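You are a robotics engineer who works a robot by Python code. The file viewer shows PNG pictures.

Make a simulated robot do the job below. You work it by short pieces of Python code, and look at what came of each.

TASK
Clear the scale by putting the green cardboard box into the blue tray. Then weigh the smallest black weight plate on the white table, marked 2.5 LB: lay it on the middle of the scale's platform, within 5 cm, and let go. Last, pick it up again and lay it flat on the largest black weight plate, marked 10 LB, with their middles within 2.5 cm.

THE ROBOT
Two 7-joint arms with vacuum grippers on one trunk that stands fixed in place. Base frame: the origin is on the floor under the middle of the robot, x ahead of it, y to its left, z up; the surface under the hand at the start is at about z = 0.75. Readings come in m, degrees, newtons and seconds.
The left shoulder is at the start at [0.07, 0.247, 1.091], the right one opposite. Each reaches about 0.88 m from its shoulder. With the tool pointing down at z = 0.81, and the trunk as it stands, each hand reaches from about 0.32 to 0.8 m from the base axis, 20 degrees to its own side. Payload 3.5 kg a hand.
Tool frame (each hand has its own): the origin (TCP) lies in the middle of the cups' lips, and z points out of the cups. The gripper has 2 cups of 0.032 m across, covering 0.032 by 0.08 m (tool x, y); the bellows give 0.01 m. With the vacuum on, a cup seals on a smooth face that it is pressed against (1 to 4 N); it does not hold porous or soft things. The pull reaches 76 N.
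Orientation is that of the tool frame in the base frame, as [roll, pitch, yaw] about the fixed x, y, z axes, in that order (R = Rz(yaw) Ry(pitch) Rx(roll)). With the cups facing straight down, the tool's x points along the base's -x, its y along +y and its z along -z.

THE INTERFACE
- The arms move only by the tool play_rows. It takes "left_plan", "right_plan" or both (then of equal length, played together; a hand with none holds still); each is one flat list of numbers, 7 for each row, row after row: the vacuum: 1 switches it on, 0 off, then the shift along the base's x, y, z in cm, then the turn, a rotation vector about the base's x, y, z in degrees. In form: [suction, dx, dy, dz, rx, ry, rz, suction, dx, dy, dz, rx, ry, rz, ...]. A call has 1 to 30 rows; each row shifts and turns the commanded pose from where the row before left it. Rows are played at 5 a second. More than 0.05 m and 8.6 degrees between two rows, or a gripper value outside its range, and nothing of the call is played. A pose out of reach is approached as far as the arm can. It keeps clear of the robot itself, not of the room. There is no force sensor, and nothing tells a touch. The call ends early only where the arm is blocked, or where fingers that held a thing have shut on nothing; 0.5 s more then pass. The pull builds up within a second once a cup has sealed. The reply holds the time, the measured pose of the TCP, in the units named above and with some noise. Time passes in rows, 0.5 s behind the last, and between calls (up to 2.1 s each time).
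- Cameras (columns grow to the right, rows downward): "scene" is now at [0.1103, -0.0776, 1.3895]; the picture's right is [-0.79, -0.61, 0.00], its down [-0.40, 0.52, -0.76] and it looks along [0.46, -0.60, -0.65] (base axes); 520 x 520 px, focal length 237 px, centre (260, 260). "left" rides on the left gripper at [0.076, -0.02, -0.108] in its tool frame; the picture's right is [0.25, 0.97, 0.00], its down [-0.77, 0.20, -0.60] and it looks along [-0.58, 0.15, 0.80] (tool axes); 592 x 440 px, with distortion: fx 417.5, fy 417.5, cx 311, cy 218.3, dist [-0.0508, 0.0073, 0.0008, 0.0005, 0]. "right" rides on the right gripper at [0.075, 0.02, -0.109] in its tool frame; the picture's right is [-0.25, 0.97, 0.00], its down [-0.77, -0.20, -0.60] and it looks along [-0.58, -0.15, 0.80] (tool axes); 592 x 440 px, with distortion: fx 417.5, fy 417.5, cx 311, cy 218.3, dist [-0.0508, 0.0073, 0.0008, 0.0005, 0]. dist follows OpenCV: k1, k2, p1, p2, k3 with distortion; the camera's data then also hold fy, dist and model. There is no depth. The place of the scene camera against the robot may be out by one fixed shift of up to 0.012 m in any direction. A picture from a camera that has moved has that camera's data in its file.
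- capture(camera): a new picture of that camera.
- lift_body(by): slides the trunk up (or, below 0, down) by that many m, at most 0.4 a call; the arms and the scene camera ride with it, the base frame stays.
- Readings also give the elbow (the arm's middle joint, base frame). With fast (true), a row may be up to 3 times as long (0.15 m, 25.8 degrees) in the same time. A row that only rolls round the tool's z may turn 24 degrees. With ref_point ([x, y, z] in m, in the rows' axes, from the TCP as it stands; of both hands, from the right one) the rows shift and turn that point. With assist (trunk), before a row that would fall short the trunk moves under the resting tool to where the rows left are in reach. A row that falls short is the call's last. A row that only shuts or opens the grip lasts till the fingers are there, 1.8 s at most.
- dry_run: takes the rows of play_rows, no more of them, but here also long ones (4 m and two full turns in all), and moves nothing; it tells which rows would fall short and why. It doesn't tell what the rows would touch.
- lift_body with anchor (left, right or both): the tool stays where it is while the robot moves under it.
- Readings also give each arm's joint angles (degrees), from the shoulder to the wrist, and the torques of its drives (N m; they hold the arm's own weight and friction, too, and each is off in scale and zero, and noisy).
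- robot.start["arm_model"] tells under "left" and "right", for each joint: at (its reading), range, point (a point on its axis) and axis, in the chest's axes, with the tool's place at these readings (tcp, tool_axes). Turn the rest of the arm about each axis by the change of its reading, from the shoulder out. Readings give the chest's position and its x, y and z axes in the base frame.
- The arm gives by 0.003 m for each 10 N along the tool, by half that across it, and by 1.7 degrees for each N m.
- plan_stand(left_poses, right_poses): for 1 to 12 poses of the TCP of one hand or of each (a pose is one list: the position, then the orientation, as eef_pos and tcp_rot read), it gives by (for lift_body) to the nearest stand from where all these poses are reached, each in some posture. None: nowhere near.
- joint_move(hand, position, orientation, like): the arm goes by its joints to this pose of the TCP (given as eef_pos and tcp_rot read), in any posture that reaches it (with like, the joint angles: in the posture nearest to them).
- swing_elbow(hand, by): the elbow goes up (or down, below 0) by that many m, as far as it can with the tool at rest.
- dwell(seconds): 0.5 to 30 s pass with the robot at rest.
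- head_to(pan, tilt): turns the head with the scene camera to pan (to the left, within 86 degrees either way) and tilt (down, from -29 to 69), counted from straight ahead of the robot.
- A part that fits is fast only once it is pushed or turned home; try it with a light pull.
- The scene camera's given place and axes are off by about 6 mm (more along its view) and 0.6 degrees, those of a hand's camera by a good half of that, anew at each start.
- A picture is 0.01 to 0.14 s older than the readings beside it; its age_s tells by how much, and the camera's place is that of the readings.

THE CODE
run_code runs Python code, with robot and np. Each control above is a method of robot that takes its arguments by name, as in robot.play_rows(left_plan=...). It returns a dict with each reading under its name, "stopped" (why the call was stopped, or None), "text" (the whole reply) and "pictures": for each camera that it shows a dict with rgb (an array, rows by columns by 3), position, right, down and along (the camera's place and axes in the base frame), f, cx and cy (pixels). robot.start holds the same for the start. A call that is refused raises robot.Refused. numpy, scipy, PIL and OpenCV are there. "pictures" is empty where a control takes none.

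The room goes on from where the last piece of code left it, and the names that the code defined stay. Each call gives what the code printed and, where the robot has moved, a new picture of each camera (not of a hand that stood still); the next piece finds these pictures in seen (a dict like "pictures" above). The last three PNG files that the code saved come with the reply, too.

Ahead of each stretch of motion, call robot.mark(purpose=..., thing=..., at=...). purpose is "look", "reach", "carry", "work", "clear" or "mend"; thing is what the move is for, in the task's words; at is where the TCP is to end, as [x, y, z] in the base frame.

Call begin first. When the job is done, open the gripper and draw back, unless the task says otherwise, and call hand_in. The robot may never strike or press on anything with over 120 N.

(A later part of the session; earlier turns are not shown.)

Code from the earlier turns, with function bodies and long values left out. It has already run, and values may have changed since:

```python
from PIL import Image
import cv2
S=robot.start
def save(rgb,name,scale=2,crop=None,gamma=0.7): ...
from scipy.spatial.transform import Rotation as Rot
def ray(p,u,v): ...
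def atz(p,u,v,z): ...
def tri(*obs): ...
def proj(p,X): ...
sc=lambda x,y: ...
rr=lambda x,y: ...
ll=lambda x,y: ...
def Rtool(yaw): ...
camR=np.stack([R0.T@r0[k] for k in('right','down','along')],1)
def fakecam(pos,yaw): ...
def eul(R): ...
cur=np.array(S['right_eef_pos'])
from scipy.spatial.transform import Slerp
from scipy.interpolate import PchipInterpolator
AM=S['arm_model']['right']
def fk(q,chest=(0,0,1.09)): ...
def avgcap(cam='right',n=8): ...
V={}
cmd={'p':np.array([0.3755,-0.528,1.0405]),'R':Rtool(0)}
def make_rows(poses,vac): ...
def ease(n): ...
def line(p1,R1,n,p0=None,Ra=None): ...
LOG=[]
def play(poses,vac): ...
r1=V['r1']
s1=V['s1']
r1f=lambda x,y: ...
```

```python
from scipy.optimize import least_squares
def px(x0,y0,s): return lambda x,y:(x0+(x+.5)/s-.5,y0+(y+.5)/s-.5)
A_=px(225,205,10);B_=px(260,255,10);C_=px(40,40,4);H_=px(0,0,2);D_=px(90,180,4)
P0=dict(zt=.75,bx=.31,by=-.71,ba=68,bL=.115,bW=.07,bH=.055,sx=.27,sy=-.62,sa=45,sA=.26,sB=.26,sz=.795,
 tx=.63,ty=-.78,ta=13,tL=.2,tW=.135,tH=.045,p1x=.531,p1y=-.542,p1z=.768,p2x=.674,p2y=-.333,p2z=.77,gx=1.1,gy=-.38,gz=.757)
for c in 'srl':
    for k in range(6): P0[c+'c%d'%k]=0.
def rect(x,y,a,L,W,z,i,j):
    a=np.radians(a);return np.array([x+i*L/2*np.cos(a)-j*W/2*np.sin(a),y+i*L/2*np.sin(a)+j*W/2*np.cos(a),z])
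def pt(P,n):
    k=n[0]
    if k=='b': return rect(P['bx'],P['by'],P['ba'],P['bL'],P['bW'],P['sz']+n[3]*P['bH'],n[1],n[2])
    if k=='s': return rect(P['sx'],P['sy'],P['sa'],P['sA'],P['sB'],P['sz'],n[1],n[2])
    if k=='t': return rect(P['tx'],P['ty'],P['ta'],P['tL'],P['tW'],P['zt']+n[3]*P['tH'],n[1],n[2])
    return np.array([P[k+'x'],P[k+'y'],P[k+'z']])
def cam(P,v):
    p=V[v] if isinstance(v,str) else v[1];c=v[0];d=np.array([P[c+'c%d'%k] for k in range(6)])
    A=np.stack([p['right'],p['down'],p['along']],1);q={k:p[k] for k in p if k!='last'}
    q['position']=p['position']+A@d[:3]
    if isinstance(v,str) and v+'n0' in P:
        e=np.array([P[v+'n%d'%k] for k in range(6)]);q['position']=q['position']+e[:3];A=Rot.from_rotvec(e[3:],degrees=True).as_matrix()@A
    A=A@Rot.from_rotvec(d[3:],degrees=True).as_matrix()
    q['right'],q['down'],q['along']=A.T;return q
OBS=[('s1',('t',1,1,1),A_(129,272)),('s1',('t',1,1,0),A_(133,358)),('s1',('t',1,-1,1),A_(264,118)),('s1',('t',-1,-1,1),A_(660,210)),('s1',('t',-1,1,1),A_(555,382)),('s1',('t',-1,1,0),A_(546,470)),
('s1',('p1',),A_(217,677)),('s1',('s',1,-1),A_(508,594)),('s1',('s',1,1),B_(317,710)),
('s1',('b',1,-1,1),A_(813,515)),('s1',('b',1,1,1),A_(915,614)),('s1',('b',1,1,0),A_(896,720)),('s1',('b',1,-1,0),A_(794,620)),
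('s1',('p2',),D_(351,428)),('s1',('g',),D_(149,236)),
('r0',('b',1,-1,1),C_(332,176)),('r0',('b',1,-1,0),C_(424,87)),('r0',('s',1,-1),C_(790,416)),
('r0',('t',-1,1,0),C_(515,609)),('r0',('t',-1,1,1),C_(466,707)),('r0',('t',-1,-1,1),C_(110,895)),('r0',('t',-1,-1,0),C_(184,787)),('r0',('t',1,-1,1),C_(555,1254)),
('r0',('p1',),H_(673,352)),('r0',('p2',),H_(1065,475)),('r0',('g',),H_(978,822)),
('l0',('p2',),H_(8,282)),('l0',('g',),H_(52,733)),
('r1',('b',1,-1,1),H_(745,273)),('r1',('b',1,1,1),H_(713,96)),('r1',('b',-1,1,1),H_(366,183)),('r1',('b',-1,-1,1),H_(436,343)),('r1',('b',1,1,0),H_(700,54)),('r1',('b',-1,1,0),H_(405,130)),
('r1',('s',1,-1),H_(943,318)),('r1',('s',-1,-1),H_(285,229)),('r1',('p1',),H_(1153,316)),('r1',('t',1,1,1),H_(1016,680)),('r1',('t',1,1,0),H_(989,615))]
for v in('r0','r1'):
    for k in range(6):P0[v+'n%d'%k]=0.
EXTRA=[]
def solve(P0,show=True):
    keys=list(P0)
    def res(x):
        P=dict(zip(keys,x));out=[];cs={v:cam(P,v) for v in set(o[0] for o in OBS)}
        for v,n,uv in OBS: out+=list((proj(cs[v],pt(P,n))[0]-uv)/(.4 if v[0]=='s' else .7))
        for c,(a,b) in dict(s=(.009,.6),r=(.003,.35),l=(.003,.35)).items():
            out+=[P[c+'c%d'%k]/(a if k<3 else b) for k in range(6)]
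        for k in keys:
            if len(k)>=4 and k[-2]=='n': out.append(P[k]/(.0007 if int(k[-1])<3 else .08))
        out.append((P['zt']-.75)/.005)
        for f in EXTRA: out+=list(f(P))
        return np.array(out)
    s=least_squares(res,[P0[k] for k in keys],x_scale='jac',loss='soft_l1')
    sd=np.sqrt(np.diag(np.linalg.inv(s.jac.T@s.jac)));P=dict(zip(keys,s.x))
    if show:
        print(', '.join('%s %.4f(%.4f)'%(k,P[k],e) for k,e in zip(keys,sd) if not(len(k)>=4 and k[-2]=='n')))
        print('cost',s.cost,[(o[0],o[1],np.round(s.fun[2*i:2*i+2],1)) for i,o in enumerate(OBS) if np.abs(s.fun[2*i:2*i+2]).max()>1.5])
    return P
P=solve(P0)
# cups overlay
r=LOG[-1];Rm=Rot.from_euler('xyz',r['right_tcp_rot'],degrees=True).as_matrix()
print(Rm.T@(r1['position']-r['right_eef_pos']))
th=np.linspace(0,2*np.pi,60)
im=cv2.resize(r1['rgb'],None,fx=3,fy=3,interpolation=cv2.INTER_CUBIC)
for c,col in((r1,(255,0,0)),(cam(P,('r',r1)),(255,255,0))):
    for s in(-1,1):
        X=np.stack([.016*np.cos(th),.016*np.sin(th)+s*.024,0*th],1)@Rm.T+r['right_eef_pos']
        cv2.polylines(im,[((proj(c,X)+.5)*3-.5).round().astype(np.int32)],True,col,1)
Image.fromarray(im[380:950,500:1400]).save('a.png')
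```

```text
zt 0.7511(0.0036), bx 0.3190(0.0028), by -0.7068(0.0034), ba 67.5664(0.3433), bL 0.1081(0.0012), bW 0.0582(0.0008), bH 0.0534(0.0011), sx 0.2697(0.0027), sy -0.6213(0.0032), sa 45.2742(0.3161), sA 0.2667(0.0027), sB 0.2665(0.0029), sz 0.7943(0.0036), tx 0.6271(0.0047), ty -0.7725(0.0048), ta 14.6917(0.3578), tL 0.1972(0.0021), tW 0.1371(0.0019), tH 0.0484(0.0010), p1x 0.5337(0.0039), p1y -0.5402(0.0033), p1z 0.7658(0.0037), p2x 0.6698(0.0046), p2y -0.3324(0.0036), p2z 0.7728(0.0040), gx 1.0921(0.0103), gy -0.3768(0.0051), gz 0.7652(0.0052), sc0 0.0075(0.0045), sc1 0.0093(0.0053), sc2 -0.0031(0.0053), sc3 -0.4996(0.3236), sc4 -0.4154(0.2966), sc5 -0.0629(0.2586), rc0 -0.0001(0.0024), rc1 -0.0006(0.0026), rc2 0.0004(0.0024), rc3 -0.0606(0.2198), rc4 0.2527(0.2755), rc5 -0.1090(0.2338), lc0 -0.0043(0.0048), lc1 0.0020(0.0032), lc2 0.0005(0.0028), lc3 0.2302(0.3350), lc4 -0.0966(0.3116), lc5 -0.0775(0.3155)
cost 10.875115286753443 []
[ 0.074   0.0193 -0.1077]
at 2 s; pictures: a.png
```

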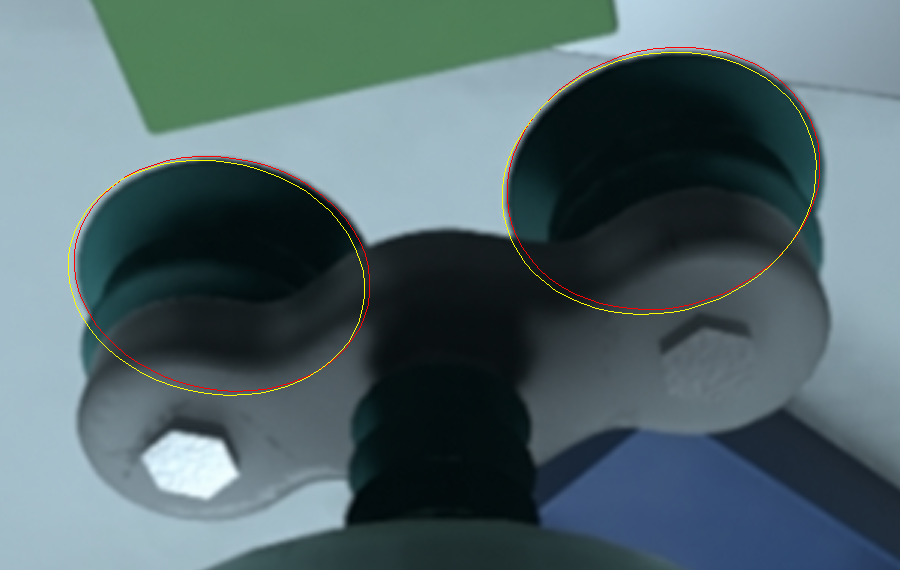

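```python
from scipy.ndimage import map_coordinates, gaussian_filter
def edge_along(gray,uv,nrm,w=4,sign=0):
    t=np.arange(-w,w+.01,.1);pts=uv[None]+t[:,None]*nrm[None]
    g=map_coordinates(gray,[pts[:,1],pts[:,0]],order=3,mode='nearest');d=np.gradient(gaussian_filter(g,5))
    d=np.abs(d) if sign==0 else d*sign
    i=np.argmax(d);return pts[i],d[i]*10
# camera in the tool frame
Rm=Rot.from_euler('xyz',LOG[0]['right_tcp_rot'],degrees=True).as_matrix()
tc={k:r1[k] for k in('f','fy','cx','cy','dist')};tc.update(position=np.array([0.0748,0.0198,-0.1087]),right=camR[:,0],down=camR[:,1],along=camR[:,2])
g=r1['rgb'].astype(float).mean(2);LIP=[]
for s in(-1,1):
    c=proj(tc,[0,s*.024,0])[0]
    for a in np.radians(np.arange(-75,76,15)+(0 if s<0 else 0)):
        if s<0 and a>np.radians(70):continue
        uv=proj(tc,[.016*np.cos(a),.016*np.sin(a)+s*.024,0])[0];n=(uv-c)/np.linalg.norm(uv-c)
        e,m=edge_along(g,uv,n,5,1);LIP.append((s,e))
def lipres(P):
    c=cam(P,('r',tc));return [(np.linalg.norm(atz(c,*e,-0.0003)[:2]-[0,s*.024])-.016)/.0008 for s,e in LIP]
EXTRA[:]=[lipres]
P=solve(P);print(np.round(np.array(lipres(P))*.8,2))
u=np.array([np.cos(np.radians(P['ta'])),np.sin(np.radians(P['ta'])),0]);v=np.cross([0,0,1],u);Z=np.array([0,0,1.])
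def place(tilt,cu=.012,cv=.010,off=.004,up=0.):
    ve=P['tW']/2-.003-cv-.045*np.tan(np.radians(tilt));uc=-(P['tL']/2-.003-cu-P['bL']/2)
    E=np.array([P['tx'],P['ty'],P['zt']+.004+up])+uc*u+ve*v
    T=Rot.from_rotvec(-u*tilt,degrees=True).as_matrix()
    return E+T@(-(P['bW']/2-off)*v-off*u+P['bH']*Z),T@Rtool(P['ta']-90)
for t in(10,13,15,17,19,21,24):
    p,R=place(t);w=p-.19*R[:,2]
    print(t,p,R[:,2],round(np.linalg.norm(w-[.07,-.2465,1.09]),4),robot.dry_run(right_plan=make_rows([(p+.08*Z,R),(p,R)],0))['text'][:200])
```

```text
zt 0.7508(0.0032), bx 0.3190(0.0012), by -0.7083(0.0015), ba 67.5169(0.3015), bL 0.1083(0.0010), bW 0.0583(0.0007), bH 0.0535(0.0011), sx 0.2696(0.0014), sy -0.6227(0.0016), sa 45.2284(0.2741), sA 0.2672(0.0023), sB 0.2669(0.0027), sz 0.7939(0.0029), tx 0.6275(0.0033), ty -0.7744(0.0031), ta 14.6391(0.3209), tL 0.1975(0.0020), tW 0.1373(0.0018), tH 0.0484(0.0009), p1x 0.5341(0.0026), p1y -0.5417(0.0017), p1z 0.7654(0.0031), p2x 0.6706(0.0038), p2y -0.3337(0.0026), p2z 0.7724(0.0035), gx 1.0940(0.0091), gy -0.3784(0.0037), gz 0.7646(0.0047), sc0 0.0078(0.0043), sc1 0.0089(0.0050), sc2 -0.0031(0.0051), sc3 -0.4812(0.3154), sc4 -0.3894(0.2818), sc5 -0.0358(0.2410), rc0 -0.0012(0.0006), rc1 -0.0001(0.0006), rc2 0.0005(0.0011), rc3 -0.0680(0.2188), rc4 0.2142(0.2506), rc5 -0.0765(0.1956), lc0 -0.0051(0.0048), lc1 0.0022(0.0030), lc2 0.0006(0.0028), lc3 0.2255(0.3251), lc4 -0.1156(0.3105), lc5 -0.0750(0.3081)
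cost 11.19939656799389 []
[ 0.12  0.02 -0.14 -0.07 -0.07 -0.06  0.08  0.02  0.09  0.13  0.25  0.13
  0.04  0.02 -0.07 -0.06 -0.1  -0.08  0.05  0.1   0.23]
10 [ 0.5868 -0.7517  0.8119] [ 0.0439 -0.168  -0.9848] 0.7006 right hand would fall short: row 2 (row 2: the arm is stretched; short by 0.06 m and 0.0 degrees; the last pose is in reach with the trunk moved by -0.1 m; with assist the robot looks for a place from
13 [ 0.5867 -0.7512  0.8126] [ 0.0569 -0.2176 -0.9744] 0.6922 every row is in reach
15 [ 0.5866 -0.7508  0.813 ] [ 0.0654 -0.2504 -0.9659] 0.6867 every row is in reach
17 [ 0.5865 -0.7505  0.8133] [ 0.0739 -0.2829 -0.9563] 0.6814 every row is in reach
19 [ 0.5864 -0.7502  0.8136] [ 0.0823 -0.315  -0.9455] 0.6762 every row is in reach
21 [ 0.5864 -0.7499  0.8138] [ 0.0906 -0.3467 -0.9336] 0.6711 every row is in reach
24 [ 0.5863 -0.7496  0.8139] [ 0.1028 -0.3935 -0.9135] 0.6639 every row is in reach
at 2 s; pictures: scene
```

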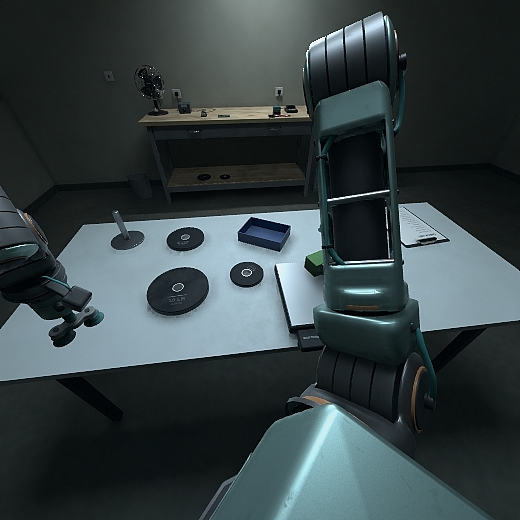

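```python
for e in(2,5,10,15,20,25,30,40,60):
    q=list(AM['at']);q[3]=e;p,R=fk(q);print(e,round(np.linalg.norm(p-.19*R[:,2]-[.0699,-.2465,1.09]),4),end='; ')
print()
bu=np.array([np.cos(np.radians(P['ba'])),np.sin(np.radians(P['ba'])),0]);bv=np.cross(Z,bu)
ztop=P['sz']+P['bH']
G=np.array([P['bx'],P['by'],ztop])+.004*bv-.004*bu;Rg=Rtool(P['ba']-90)
print(G)
cmd['p']=np.array([0.3060,-0.6728,0.9906])
robot.mark(purpose='reach',thing='green cardboard box',at=(G-.004*Z).tolist())
def path(keys,n=None):
    # keys: (row number, position, R); smooth, starts and ends at rest
    ts=np.array([0]+[k[0] for k in keys],float);ps=np.array([cmd['p']]+[k[1] for k in keys])
    rv=np.array([Rot.from_matrix(R@cmd['R'].T).as_rotvec() for R in [cmd['R']]+[k[2] for k in keys]])
    y=np.hstack([ps,rv]);f=PchipInterpolator(np.r_[-1,ts,ts[-1]+1],np.vstack([y[0],y,y[-1]]))
    return [(f(t)[:3],Rot.from_rotvec(f(t)[3:]).as_matrix()@cmd['R']) for t in range(1,int(ts[-1])+1)]
ps=path([(6,G+.018*Z,Rg),(10,G-.004*Z,Rg)]);ps+=[ps[-1]]*2
r=play(ps,[0]*7+[1]*5)
V['r2']=avgcap();save(V['r2']['rgb'],'a.png',2)
```

```text
2 0.68; 5 0.6811; 10 0.6819; 15 0.6814; 20 0.6796; 25 0.6765; 30 0.6722; 40 0.6596; 60 0.6198; 
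[ 0.3137 -0.7105  0.8474]
cmd [ 0.3137 -0.7105  0.8434] [180.    0.  157.5] stopped None
clock: 4.7
right_eef_pos: [0.3122, -0.71, 0.8436]
right_tcp_rot: [179.8, 0.3, 157.6]
right_joint angles: [136.7, 38.0, -58.6, 90.9, -25.4, -34.0, -26.6]
right_joint torques: [10.33, -12.25, -1.88, -4.21, -0.15, -0.03, -0.05]
right_elbow: [0.2633, -0.4846, 1.2732]
right joints allow a turn about the tool's z of: [230.0, -170.0]
trunk travel left (down, up): [-0.586, 0.254]
chest position: [0.0, 0.0, 1.0901]
chest axes: [[1.0, -0.0001, 0.0001], [0.0001, 1.0, 0.0001], [-0.0001, -0.0001, 1.0]]
head pan, tilt: [-52.1, 40.9]
at 5 s; pictures: scene, right, a.png
```

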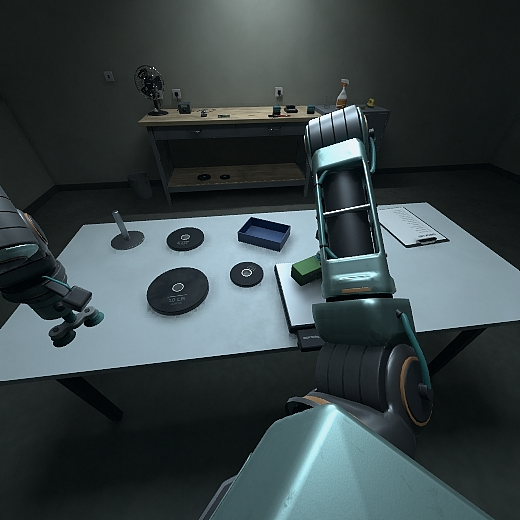

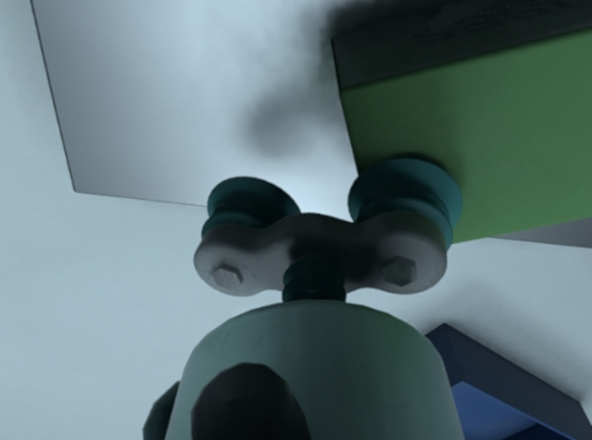

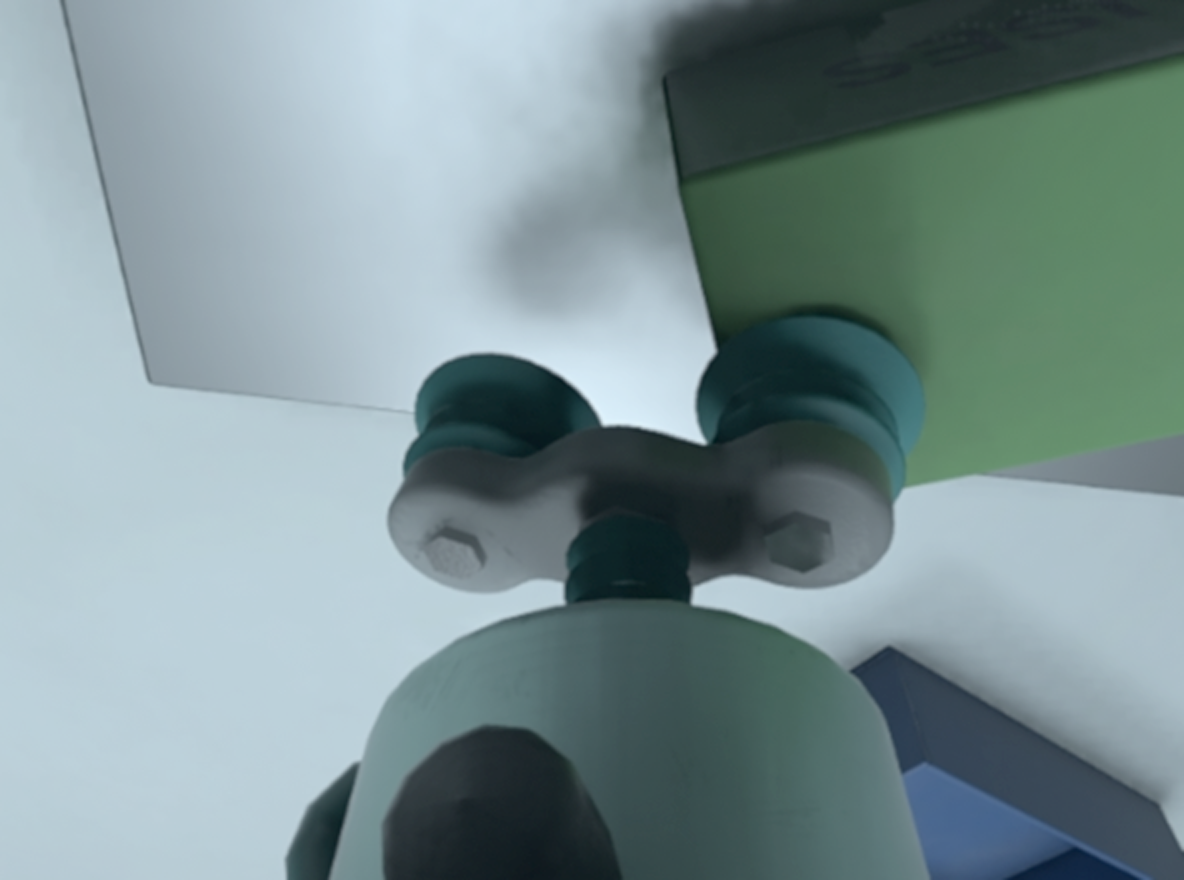

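```python
V['s2']=avgcap('scene')
c=cam(P,'r2');cs=cam(P,'s2')
print('scale corner',atz(c,*H_(150,382),P['sz']),pt(P,('s',-1,-1)))
print('tray',atz(c,*H_(889,646),P['zt']),pt(P,('t',-1,1,0)))
print('bottom',atz(c,*H_(664,76),P['sz']))
for z in(.845,.8474,.85,.853):
    print(z,atz(c,*H_(680,183),z),atz(c,*H_(1183,53),z),atz(c,*H_(716,345),z),atz(c,*H_(910,486),z),atz(c,*H_(1183,434),z))
print('old',pt(P,('b',-1,1,1)))
save(V['s2']['rgb'],'a.png',10,(225,205,335,295))
d=np.abs(V['s2']['rgb'].astype(int)-V['s1']['rgb'].astype(int)).clip(0,80)*3
save(d,'b.png',2,gamma=1)
```

```text
scale corner [ 0.2692 -0.811   0.7939] [ 0.2703 -0.8115  0.7939]
tray [ 0.5137 -0.734   0.7508] [ 0.5146 -0.7329  0.7508]
bottom [ 0.286  -0.6805  0.7939]
0.845 [ 0.2863 -0.6813  0.845 ] [ 0.309 -0.623  0.845] [ 0.3096 -0.6909  0.845 ] [ 0.3524 -0.6797  0.845 ] [ 0.3696 -0.6388  0.845 ]
0.8474 [ 0.2854 -0.6809  0.8474] [ 0.3076 -0.6239  0.8474] [ 0.3082 -0.6903  0.8474] [ 0.35   -0.6794  0.8474] [ 0.3668 -0.6394  0.8474]
0.85 [ 0.2845 -0.6804  0.85  ] [ 0.3061 -0.625   0.85  ] [ 0.3067 -0.6896  0.85  ] [ 0.3475 -0.679   0.85  ] [ 0.3639 -0.6401  0.85  ]
0.853 [ 0.2835 -0.68    0.853 ] [ 0.3045 -0.6261  0.853 ] [ 0.305  -0.6888  0.853 ] [ 0.3446 -0.6786  0.853 ] [ 0.3604 -0.6408  0.853 ]
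old [ 0.2713 -0.7472  0.8474]
at 5 s; pictures: a.png, b.png
```

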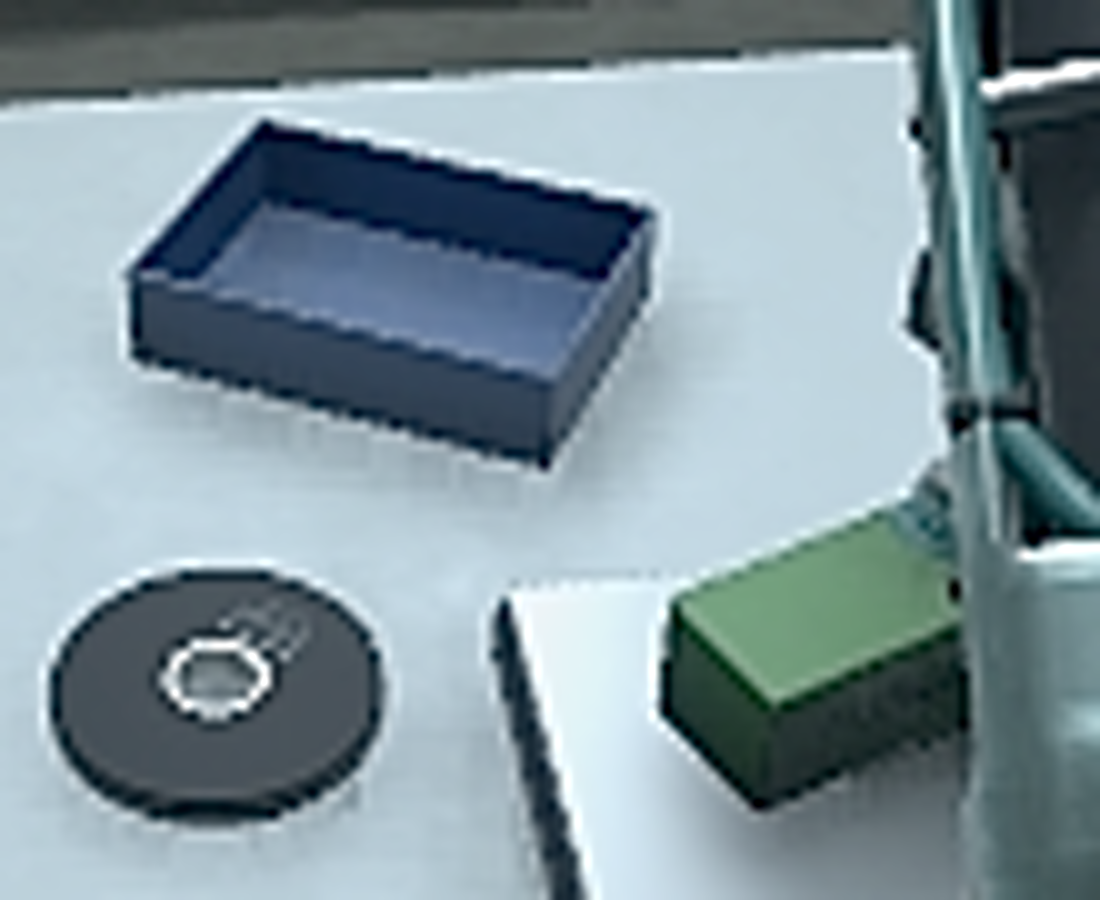

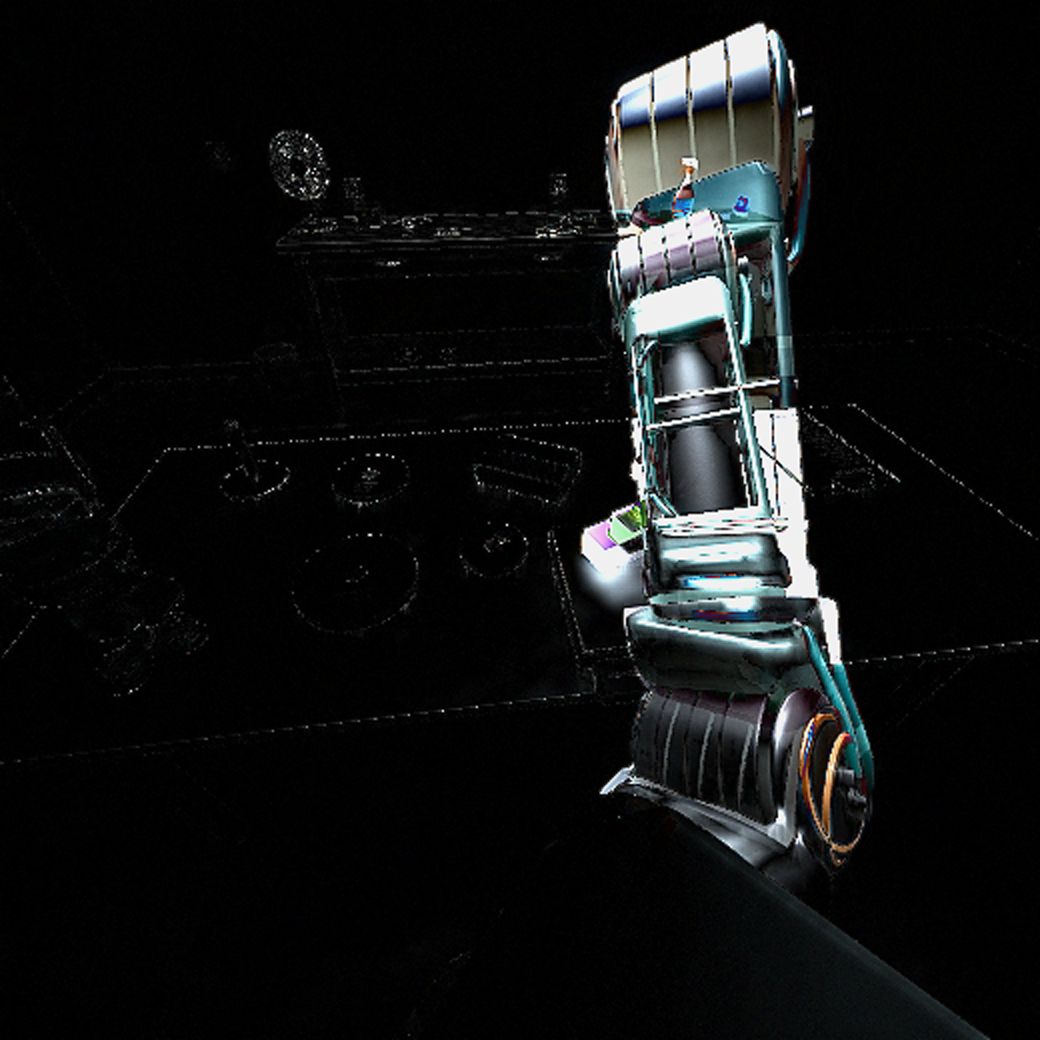

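```python
ba=68.0
bu=np.array([np.cos(np.radians(ba)),np.sin(np.radians(ba)),0]);bv=np.cross(Z,bu)
bc=np.array([0.2855,-0.681,0.847])+P['bL']/2*bu-P['bW']/2*bv
G=bc+.002*bv-.002*bu;Rg=Rtool(ba-90);print(bc,G)
cmd['p']=np.array([0.3128,-0.7102,0.8435])
robot.mark(purpose='mend',thing='green cardboard box',at=(G+.022*Z).tolist())
ps=[(cmd['p'].copy(),cmd['R'])]*3+path([(3,cmd['p']+.03*Z,cmd['R']),(8,G+.022*Z,Rg)])
r=play(ps,0)
V['r3']=avgcap();save(V['r3']['rgb'],'a.png',2)
```

```text
[ 0.3328 -0.6417  0.847 ] [ 0.3302 -0.6428  0.847 ]
cmd [ 0.3302 -0.6428  0.869 ] [180.   0. 158.] stopped None
clock: 7.9
right_eef_pos: [0.3309, -0.6435, 0.8685]
right_tcp_rot: [-179.8, -0.1, 157.9]
right_joint angles: [139.6, 27.6, -57.4, 103.4, -24.3, -30.3, -24.4]
right_joint torques: [11.64, -11.94, -2.62, -3.85, 0.01, 0.1, 0.03]
right_elbow: [0.2801, -0.4336, 1.309]
right joints allow a turn about the tool's z of: [220.0, -160.0]
trunk travel left (down, up): [-0.586, 0.254]
chest position: [0.0001, -0.0004, 1.0901]
chest axes: [[1.0, 0.0, 0.0], [0.0, 1.0, 0.0005], [0.0, -0.0005, 1.0]]
head pan, tilt: [-52.1, 40.9]
at 8 s; pictures: scene, right, a.png
```

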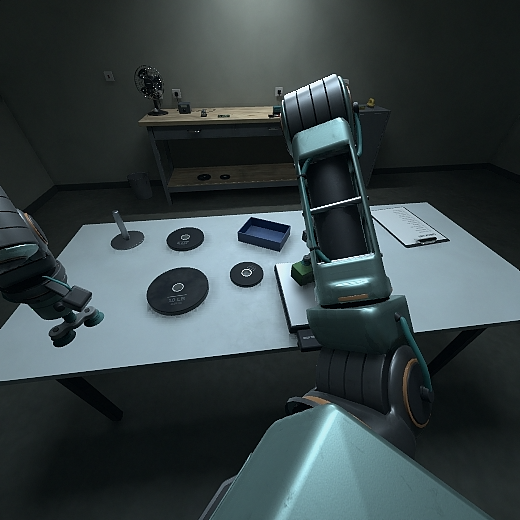

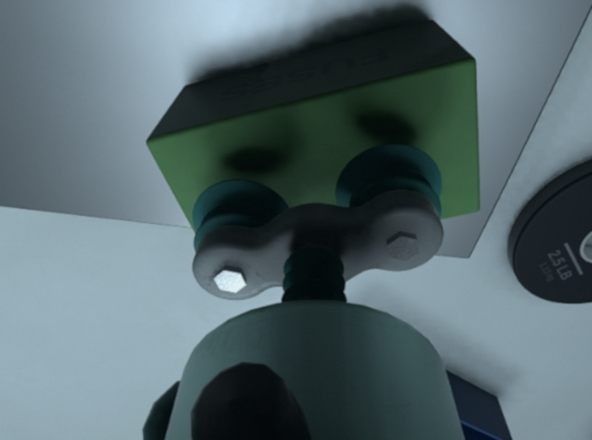

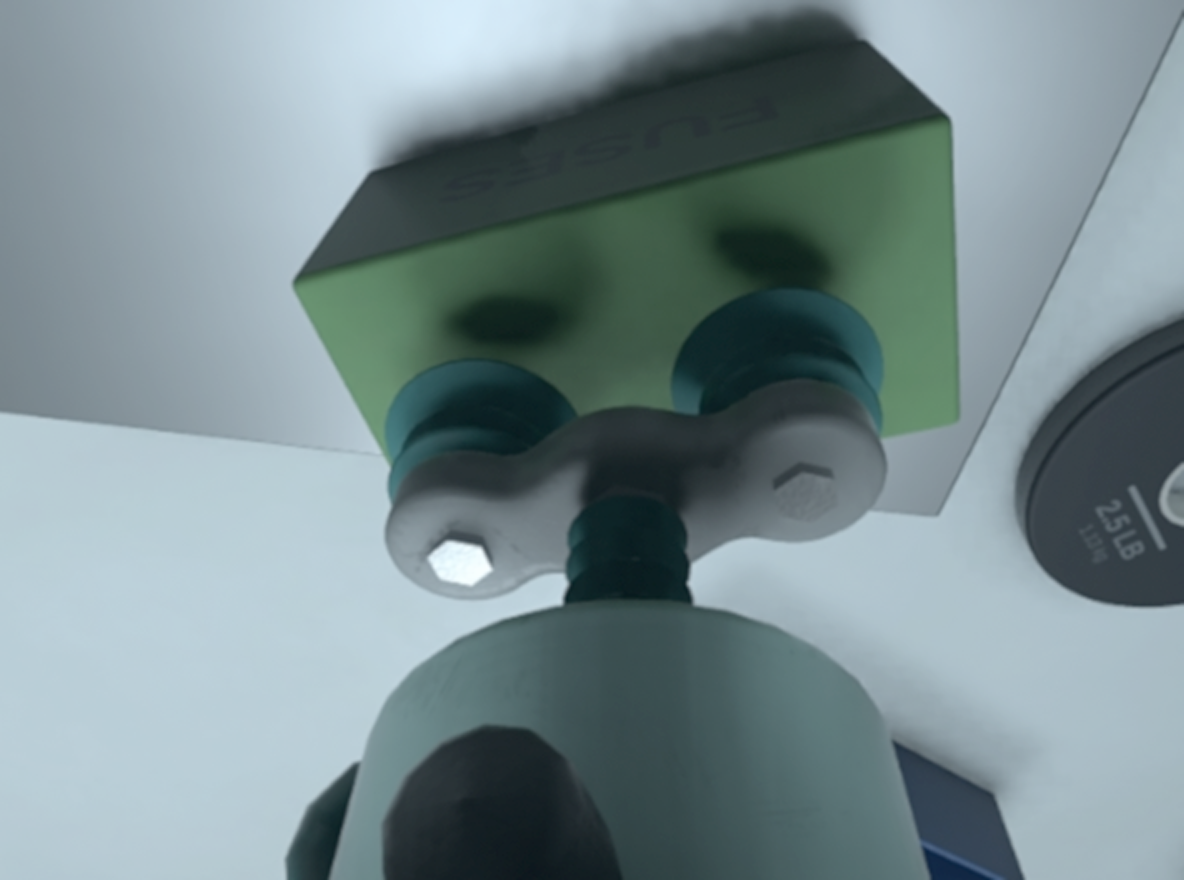

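```python
_pt=pt
def pt(P,n):
    if n[0]=='c': return rect(P['cx'],P['cy'],P['ca'],P['bL'],P['bW'],P['sz']+n[3]*P['bH'],n[1],n[2])
    return _pt(P,n)
P.update(cx=.333,cy=-.642,ca=68.)
def addview(v):
    for k in range(6):P[v+'n%d'%k]=0.
addview('r2');addview('r3')
OBS+=[('r2',('s',-1,-1),H_(150,382)),('r2',('t',-1,1,0),H_(889,646)),('r2',('t',-1,1,1),H_(925,762)),('r2',('t',1,1,0),H_(1160,804)),
('r2',('c',-1,1,0),H_(664,76)),('r2',('c',-1,1,1),H_(678,183)),
('r3',('c',-1,1,0),H_(371,172)),('r3',('c',-1,1,1),H_(292,284)),('r3',('c',1,1,0),H_(866,39)),('r3',('c',1,1,1),H_(951,116)),('r3',('c',1,-1,1),H_(960,421)),('r3',('s',1,-1),H_(938,515)),('r3',('t',1,1,0),H_(995,792))]
P=solve(P)
print(P['sz']+P['bH'])
```

```text
zt 0.7496(0.0020), bx 0.3184(0.0010), by -0.7088(0.0010), ba 67.4934(0.3005), bL 0.1087(0.0007), bW 0.0584(0.0005), bH 0.0538(0.0006), sx 0.2690(0.0011), sy -0.6231(0.0013), sa 45.1835(0.2555), sA 0.2670(0.0018), sB 0.2668(0.0024), sz 0.7938(0.0018), tx 0.6273(0.0024), ty -0.7760(0.0019), ta 14.9359(0.2892), tL 0.1972(0.0014), tW 0.1383(0.0013), tH 0.0485(0.0006), p1x 0.5335(0.0022), p1y -0.5424(0.0013), p1z 0.7646(0.0025), p2x 0.6701(0.0033), p2y -0.3347(0.0023), p2z 0.7707(0.0032), gx 1.0948(0.0079), gy -0.3799(0.0034), gz 0.7614(0.0040), sc0 0.0070(0.0041), sc1 0.0095(0.0047), sc2 -0.0022(0.0048), sc3 -0.4618(0.2912), sc4 -0.2793(0.2621), sc5 -0.1468(0.2372), rc0 -0.0005(0.0005), rc1 0.0001(0.0005), rc2 0.0007(0.0011), rc3 0.0325(0.1654), rc4 -0.0535(0.1823), rc5 -0.1516(0.1888), lc0 -0.0056(0.0048), lc1 0.0019(0.0029), lc2 0.0008(0.0029), lc3 0.3658(0.3497), lc4 -0.0899(0.3065), lc5 -0.0470(0.3023), cx 0.3338(0.0010), cy -0.6412(0.0007), ca 68.0760(0.2651)
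cost 19.286139644629866 [('r2', ('c', -1, 1, 1), array([1.8, 0.5]))]
0.8475928229829066
at 8 s; pictures: none, as the robot has not moved
```

```python
G=np.array([0.3310,-0.6425,0.8476])
robot.mark(purpose='reach',thing='green cardboard box',at=(G-.003*Z).tolist())
ps=line(G-.003*Z,Rg,4);ps+=[ps[-1]]*2
r=play(ps,[0,0,1,1,1,1])
V['r4']=avgcap();save(V['r4']['rgb'],'a.png',2)
```

```text
cmd [ 0.331  -0.6425  0.8446] [180.   0. 158.] stopped None
clock: 9.1
right_eef_pos: [0.3303, -0.6432, 0.8495]
right_tcp_rot: [-179.8, 0.0, 157.9]
right_joint angles: [137.2, 29.5, -55.6, 102.5, -23.9, -28.3, -24.3]
right_joint torques: [-9.58, 14.13, 7.39, 11.87, -0.32, 0.1, 0.03]
right_elbow: [0.2846, -0.4447, 1.2973]
right joints allow a turn about the tool's z of: [220.0, -170.0]
trunk travel left (down, up): [-0.586, 0.254]
chest position: [-0.0001, 0.0017, 1.0909]
chest axes: [[1.0, -0.0001, 0.0006], [0.0001, 1.0, -0.0014], [-0.0006, 0.0014, 1.0]]
head pan, tilt: [-52.1, 40.9]
at 9 s; pictures: scene, right, a.png
```

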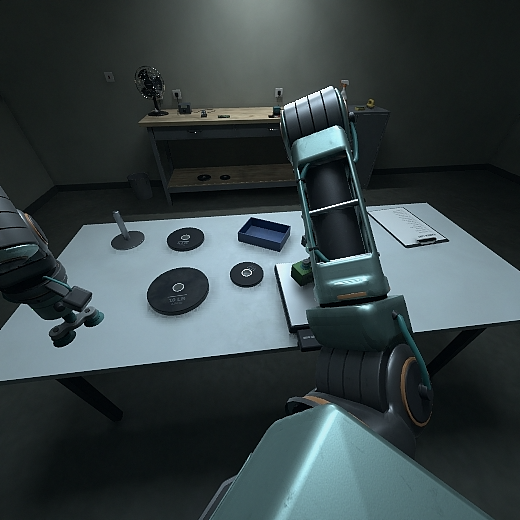

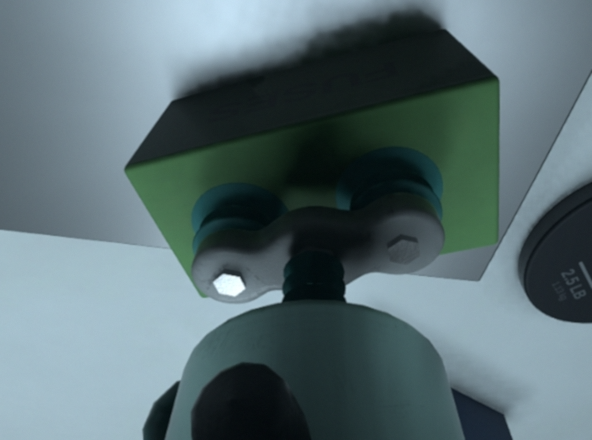

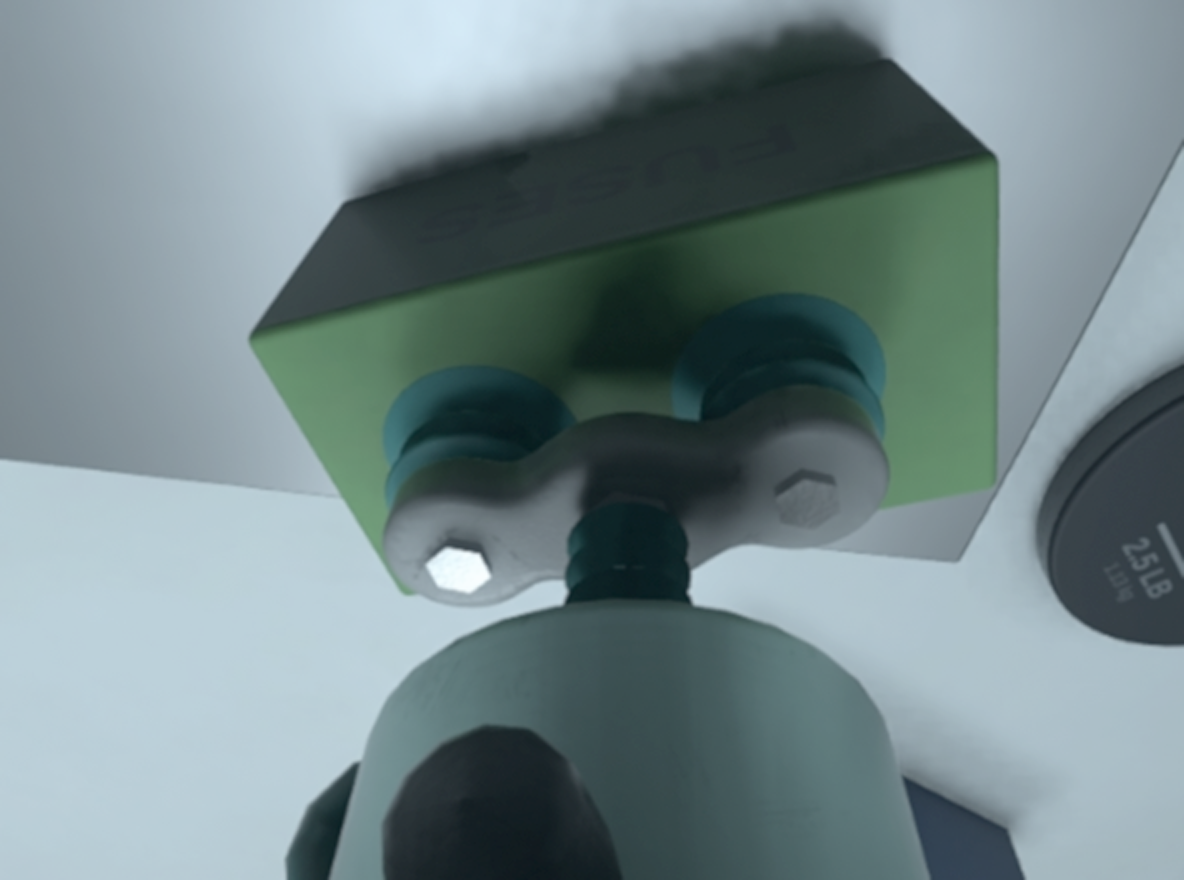

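```python
def jac(q):
    p,R=fk(q);J=[]
    for i in range(7):
        d=list(q);d[i]+=.01;p2,R2=fk(d);J.append(np.r_[(p2-p),Rot.from_matrix(R2@np.linalg.inv(R)).as_rotvec()]/np.radians(.01))
    return np.array(J).T
def force(r,ref):
    J=jac(r['right_joint angles']);dt=np.array(r['right_joint torques'])-ref['right_joint torques']
    F=np.linalg.lstsq(J[:3].T,-dt,rcond=None)[0];return F,dt+J[:3].T@F
print(force(LOG[-1],LOG[-2]),jac(LOG[-1]['right_joint angles'])[2])
for r in LOG: print(r['right_eef_pos'],fk(r['right_joint angles'],r['chest position'])[0])
c=cam(P,'r4')
print(atz(c,*H_(248,340),.8476),pt(P,('c',-1,1,1)),atz(c,*H_(998,154),.8476),pt(P,('c',1,1,1)))
```

```text
(array([-1.2711, -1.0117, 86.8507]), array([1.2355, 1.0907, 0.0277, 0.016 , 0.0712, 0.0139, 0.    ])) [ 0.2621 -0.2916 -0.1059 -0.1811  0.0001  0.0005  0.    ]
[0.3065, -0.6731, 0.9906] [ 0.307  -0.6733  0.9914]
[0.3122, -0.71, 0.8436] [ 0.3126 -0.7095  0.8437]
[0.3309, -0.6435, 0.8685] [ 0.331  -0.6426  0.8691]
[0.3303, -0.6432, 0.8495] [ 0.3319 -0.6422  0.8487]
[ 0.2867 -0.6812  0.8476] [ 0.2864 -0.6807  0.8476] [ 0.3267 -0.5799  0.8476] [ 0.327  -0.5798  0.8476]
at 9 s; pictures: none, as the robot has not moved
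```

```python
u=np.array([np.cos(np.radians(P['ta'])),np.sin(np.radians(P['ta'])),0]);v=np.cross(Z,u)
pp,Rp=place(20,off=.002);hov=pp+.062*Z
print(pp,[round(np.linalg.norm(p-.19*Rp[:,2]-[.07,-.2465,1.09]),4) for p in(pp,hov)])
sl=Slerp([0,1],Rot.from_matrix([Rg,Rp]))
p0=cmd['p'].copy()
ps=path([(3,p0+np.array([.003,-.001,.035]),Rg),(6,np.r_[(p0*.8+hov*.2)[:2],.897],sl(.22).as_matrix()),(16,hov,Rp)])
rows=np.array(make_rows(ps,1)).reshape(-1,7);print(np.linalg.norm(rows[:,1:4],axis=1),np.linalg.norm(rows[:,4:],axis=1))
robot.mark(purpose='carry',thing='green cardboard box',at=pp.tolist())
r=play(ps,1)
V['r5']=avgcap();V['s5']=avgcap('scene');save(V['r5']['rgb'],'a.png',2);save(V['s5']['rgb'],'b.png',5,(200,170,410,370))
```

```text
[ 0.5887 -0.7526  0.8134] [np.float64(0.6768), np.float64(0.6706)]
[0.7362 1.5169 1.2633 1.3014 2.1776 2.2039 2.1938 2.6172 2.8881 3.0053
 2.968  2.7759 2.429  1.927  1.27   0.4578] [0.     0.     0.     2.2767 5.0366 5.106  4.6705 5.3411 5.7379 5.861
 5.7104 5.286  4.5878 3.616  2.3703 0.8509]
cmd [ 0.5887 -0.7526  0.8754] [180.   20.  104.9] stopped None
clock: 12.8
right_eef_pos: [0.5898, -0.7517, 0.8754]
right_tcp_rot: [179.9, 20.2, 104.7]
right_joint angles: [109.6, 35.8, -23.5, 40.2, 0.6, -49.4, 35.8]
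right_joint torques: [-13.55, 12.8, -1.52, 13.4, 0.3, 0.41, -0.02]
right_elbow: [0.3476, -0.4676, 1.1575]
right joints allow a turn about the tool's z of: [180.0, -250.0]
trunk travel left (down, up): [-0.586, 0.254]
chest position: [0.0006, 0.0009, 1.0893]
chest axes: [[1.0, 0.0, -0.0002], [0.0, 1.0, -0.0005], [0.0002, 0.0005, 1.0]]
head pan, tilt: [-52.1, 40.9]
at 13 s; pictures: scene, right, a.png, b.png
```

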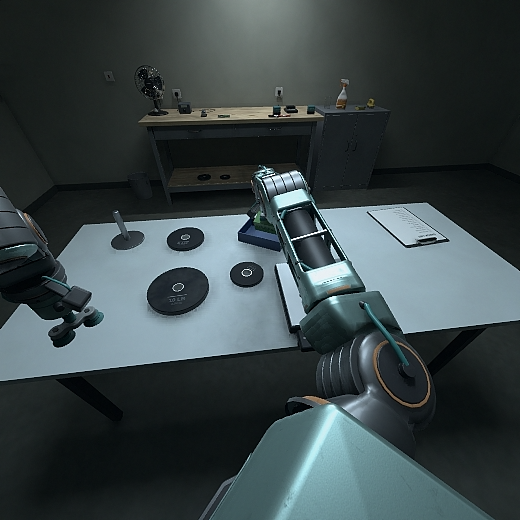

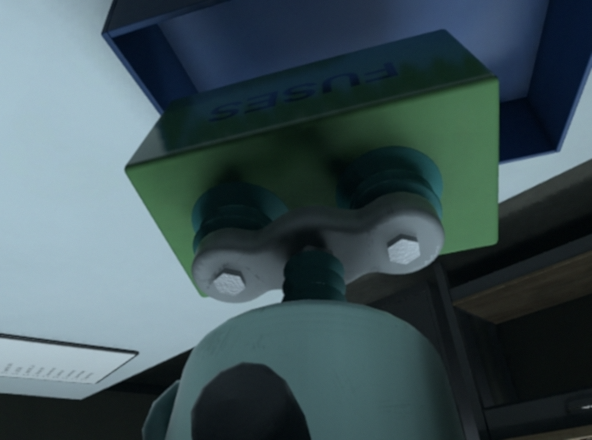

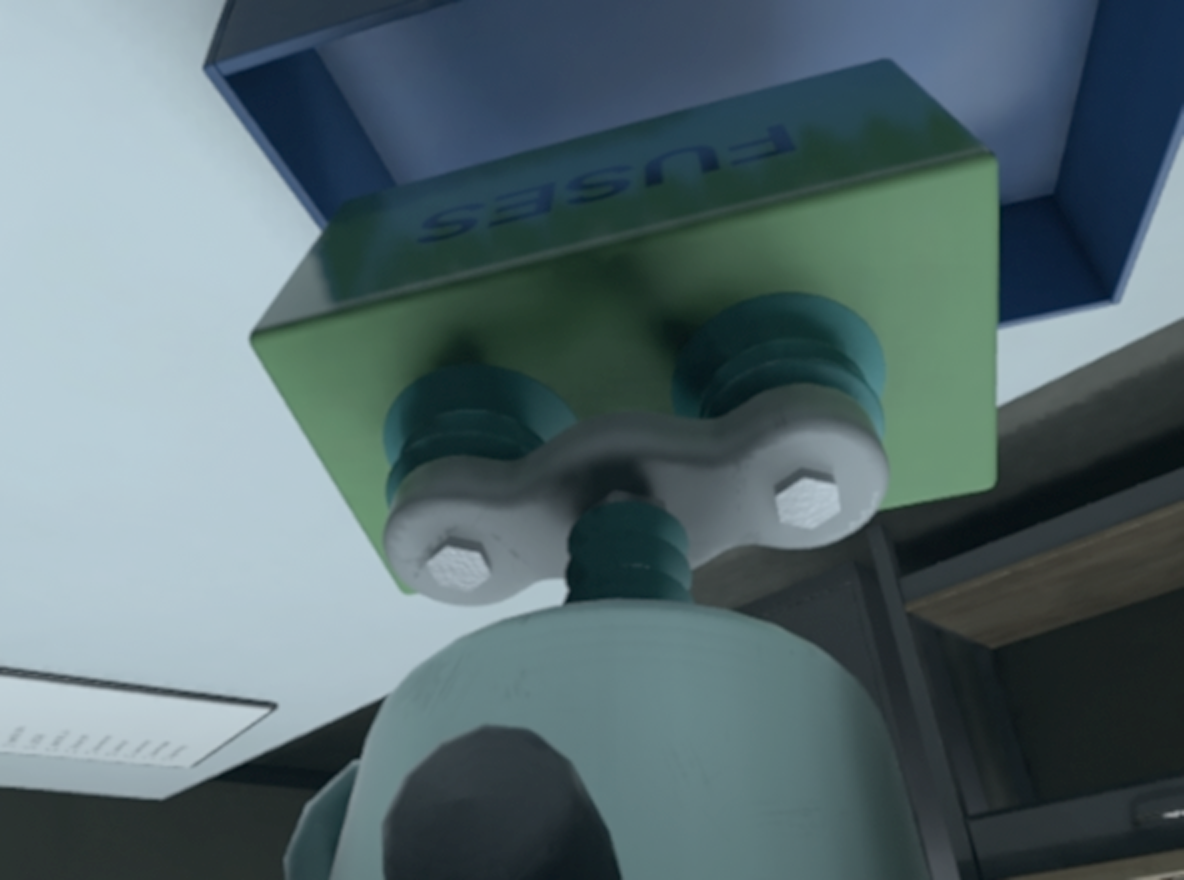

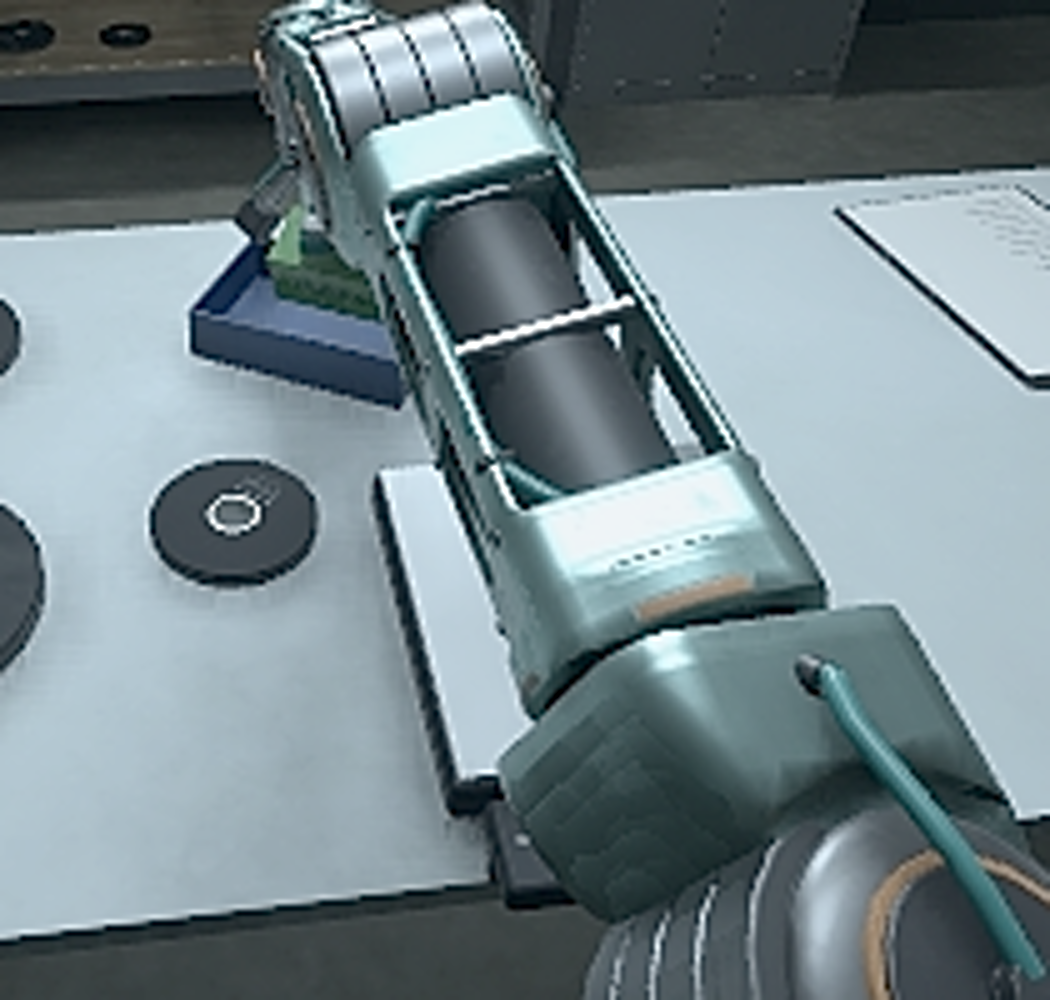

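```python
r=LOG[-1];q=r['right_joint angles'];J=jac(q);p,R=fk(q)
print('torques less 76 N along tool',np.array(r['right_joint torques'])+J[:3].T@(-76*R[:,2]), J[2])
addview('r4');addview('r5')
_pt2=pt
def pt(P,n):
    if n[0]=='ti': return rect(P['tx'],P['ty'],P['ta'],P['tL']-2*P['tw'],P['tW']-2*P['tw'],P['zt']+(P['tH'] if n[3] else P['tf']),n[1],n[2])
    return _pt2(P,n)
P.update(tw=.003,tf=.003)
OBS+=[('r4',('c',-1,1,0),H_(345,203)),('r4',('c',-1,1,1),H_(248,339)),('r4',('c',1,1,0),H_(890,57)),('r4',('c',1,1,1),H_(999,154)),('r4',('c',1,-1,1),H_(997,488)),('r4',('c',-1,-1,1),H_(404,597)),('r4',('s',1,-1),H_(959,561)),
('r5',('t',-1,1,1),H_(204,67)),('r5',('ti',-1,1,1),H_(223,75)),('r5',('t',1,-1,1),H_(1120,302)),('r5',('ti',1,-1,0),H_(1054,196))]
EXTRA[:]=[lipres,lambda P:[(cam(P,'r4')['position'][2]-(-cam(P,('r',tc))['position'][2]-.0014)-P['sz']-P['bH'])/.0007,(P['tf']-.003)/.001]]
P=solve(P);print(V['r4']['position'],P['sz']+P['bH'])
# box corners now, in tray axes
def frame(c): return np.stack([c['right'],c['down'],c['along']],1),c['position']
A4,o4=frame(cam(P,'r4'));A5,o5=frame(cam(P,'r5'))
u=np.array([np.cos(np.radians(P['ta'])),np.sin(np.radians(P['ta'])),0]);v=np.cross(Z,u)
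for i in(-1,1):
  for j in(1,-1):
    for k in(0,1):
        X=A5@np.linalg.inv(A4)@(pt(P,('c',i,j,k))-o4)+o5;d=X-[P['tx'],P['ty'],0];print(i,j,k,np.round([d@u,d@v,X[2]],4))
print('inner',P['tL']/2-P['tw'],P['tW']/2-P['tw'],P['zt']+P['tf'])
```

```text
torques less 76 N along tool [22.0275 -6.608  -1.4621 -7.3975  0.3024  0.4149 -0.02  ] [ 0.5191 -0.1696 -0.0827 -0.3643  0.0403  0.0534  0.    ]
zt 0.7491(0.0011), bx 0.3181(0.0006), by -0.7087(0.0007), ba 67.3793(0.2585), bL 0.1087(0.0005), bW 0.0585(0.0003), bH 0.0541(0.0005), sx 0.2687(0.0010), sy -0.6231(0.0012), sa 45.1231(0.2039), sA 0.2672(0.0013), sB 0.2669(0.0023), sz 0.7940(0.0009), tx 0.6280(0.0010), ty -0.7771(0.0011), ta 14.8781(0.2474), tL 0.1976(0.0010), tW 0.1388(0.0009), tH 0.0485(0.0006), p1x 0.5338(0.0017), p1y -0.5427(0.0010), p1z 0.7646(0.0020), p2x 0.6708(0.0029), p2y -0.3349(0.0017), p2z 0.7707(0.0028), gx 1.0968(0.0072), gy -0.3805(0.0024), gz 0.7608(0.0038), sc0 0.0068(0.0040), sc1 0.0091(0.0045), sc2 -0.0030(0.0045), sc3 -0.4707(0.2778), sc4 -0.2677(0.2390), sc5 -0.1191(0.2122), rc0 -0.0004(0.0004), rc1 0.0003(0.0004), rc2 0.0002(0.0008), rc3 0.0802(0.1225), rc4 -0.1244(0.1324), rc5 -0.0629(0.1403), lc0 -0.0058(0.0045), lc1 0.0022(0.0030), lc2 0.0009(0.0029), lc3 0.3443(0.3351), lc4 -0.0842(0.3014), lc5 -0.0559(0.3015), cx 0.3337(0.0006), cy -0.6412(0.0005), ca 68.0466(0.1847), tw 0.0025(0.0002), tf 0.0037(0.0009)
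cost 23.617486766839374 [('r2', ('c', -1, 1, 1), array([1.9, 0.7]))]
[ 0.2694 -0.5972  0.9556] 0.8481096859398038
-1 1 0 [-0.0823  0.0424  0.8128]
-1 1 1 [-0.0823  0.0611  0.8636]
-1 -1 0 [-0.0824 -0.0125  0.8329]
-1 -1 1 [-0.0824  0.0061  0.8837]
1 1 0 [0.0264 0.0422 0.8128]
1 1 1 [0.0264 0.0608 0.8636]
1 -1 0 [ 0.0263 -0.0127  0.833 ]
1 -1 1 [0.0263 0.0059 0.8838]
inner 0.09631315492038793 0.06690895614953375 0.7528041948612657
at 13 s; pictures: none, as the robot has not moved
```

```python
r=LOG[-1];pm=(np.array(r['right_eef_pos'])+fk(r['right_joint angles'],r['chest position'])[0])/2;print(pm,cmd['p'])
BX={(i,j,k):A5@np.linalg.inv(A4)@(pt(P,('c',i,j,k))-o4)+o5 for i in(-1,1) for j in(-1,1) for k in(0,1)}
E0=(BX[-1,1,0]+BX[1,1,0])/2
def place2(tilt,cu=.008,cv=.007,up=.0005):
    ve=P['tW']/2-P['tw']-cv-.045*np.tan(np.radians(tilt));uc=-(P['tL']/2-P['tw']-cu-P['bL']/2)
    E=np.array([P['tx'],P['ty'],P['zt']+P['tf']+up])+uc*u+ve*v
    T=Rot.from_rotvec(-u*(tilt-20.1),degrees=True).as_matrix()
    return E+T@(cmd['p']-E0),T@cmd['R']
for t in(12,13,14,15,16,17):
    p,R=place2(t);print(t,p,round(np.linalg.norm(p-.19*R[:,2]-[.07,-.2465,1.09]),4),robot.dry_run(right_plan=make_rows(line(p,R,8),1))['text'][:150])
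```

```text
[ 0.5897 -0.7515  0.8745] [ 0.5887 -0.7526  0.8754]
12 [ 0.5831 -0.7548  0.8141] 0.6945 every row is in reach
13 [ 0.583  -0.7546  0.8144] 0.6917 every row is in reach
14 [ 0.583  -0.7543  0.8147] 0.6888 every row is in reach
15 [ 0.5829 -0.7541  0.8149] 0.686 every row is in reach
16 [ 0.5828 -0.7539  0.8152] 0.6832 every row is in reach
17 [ 0.5828 -0.7536  0.8154] 0.6805 every row is in reach
at 13 s; pictures: scene
```

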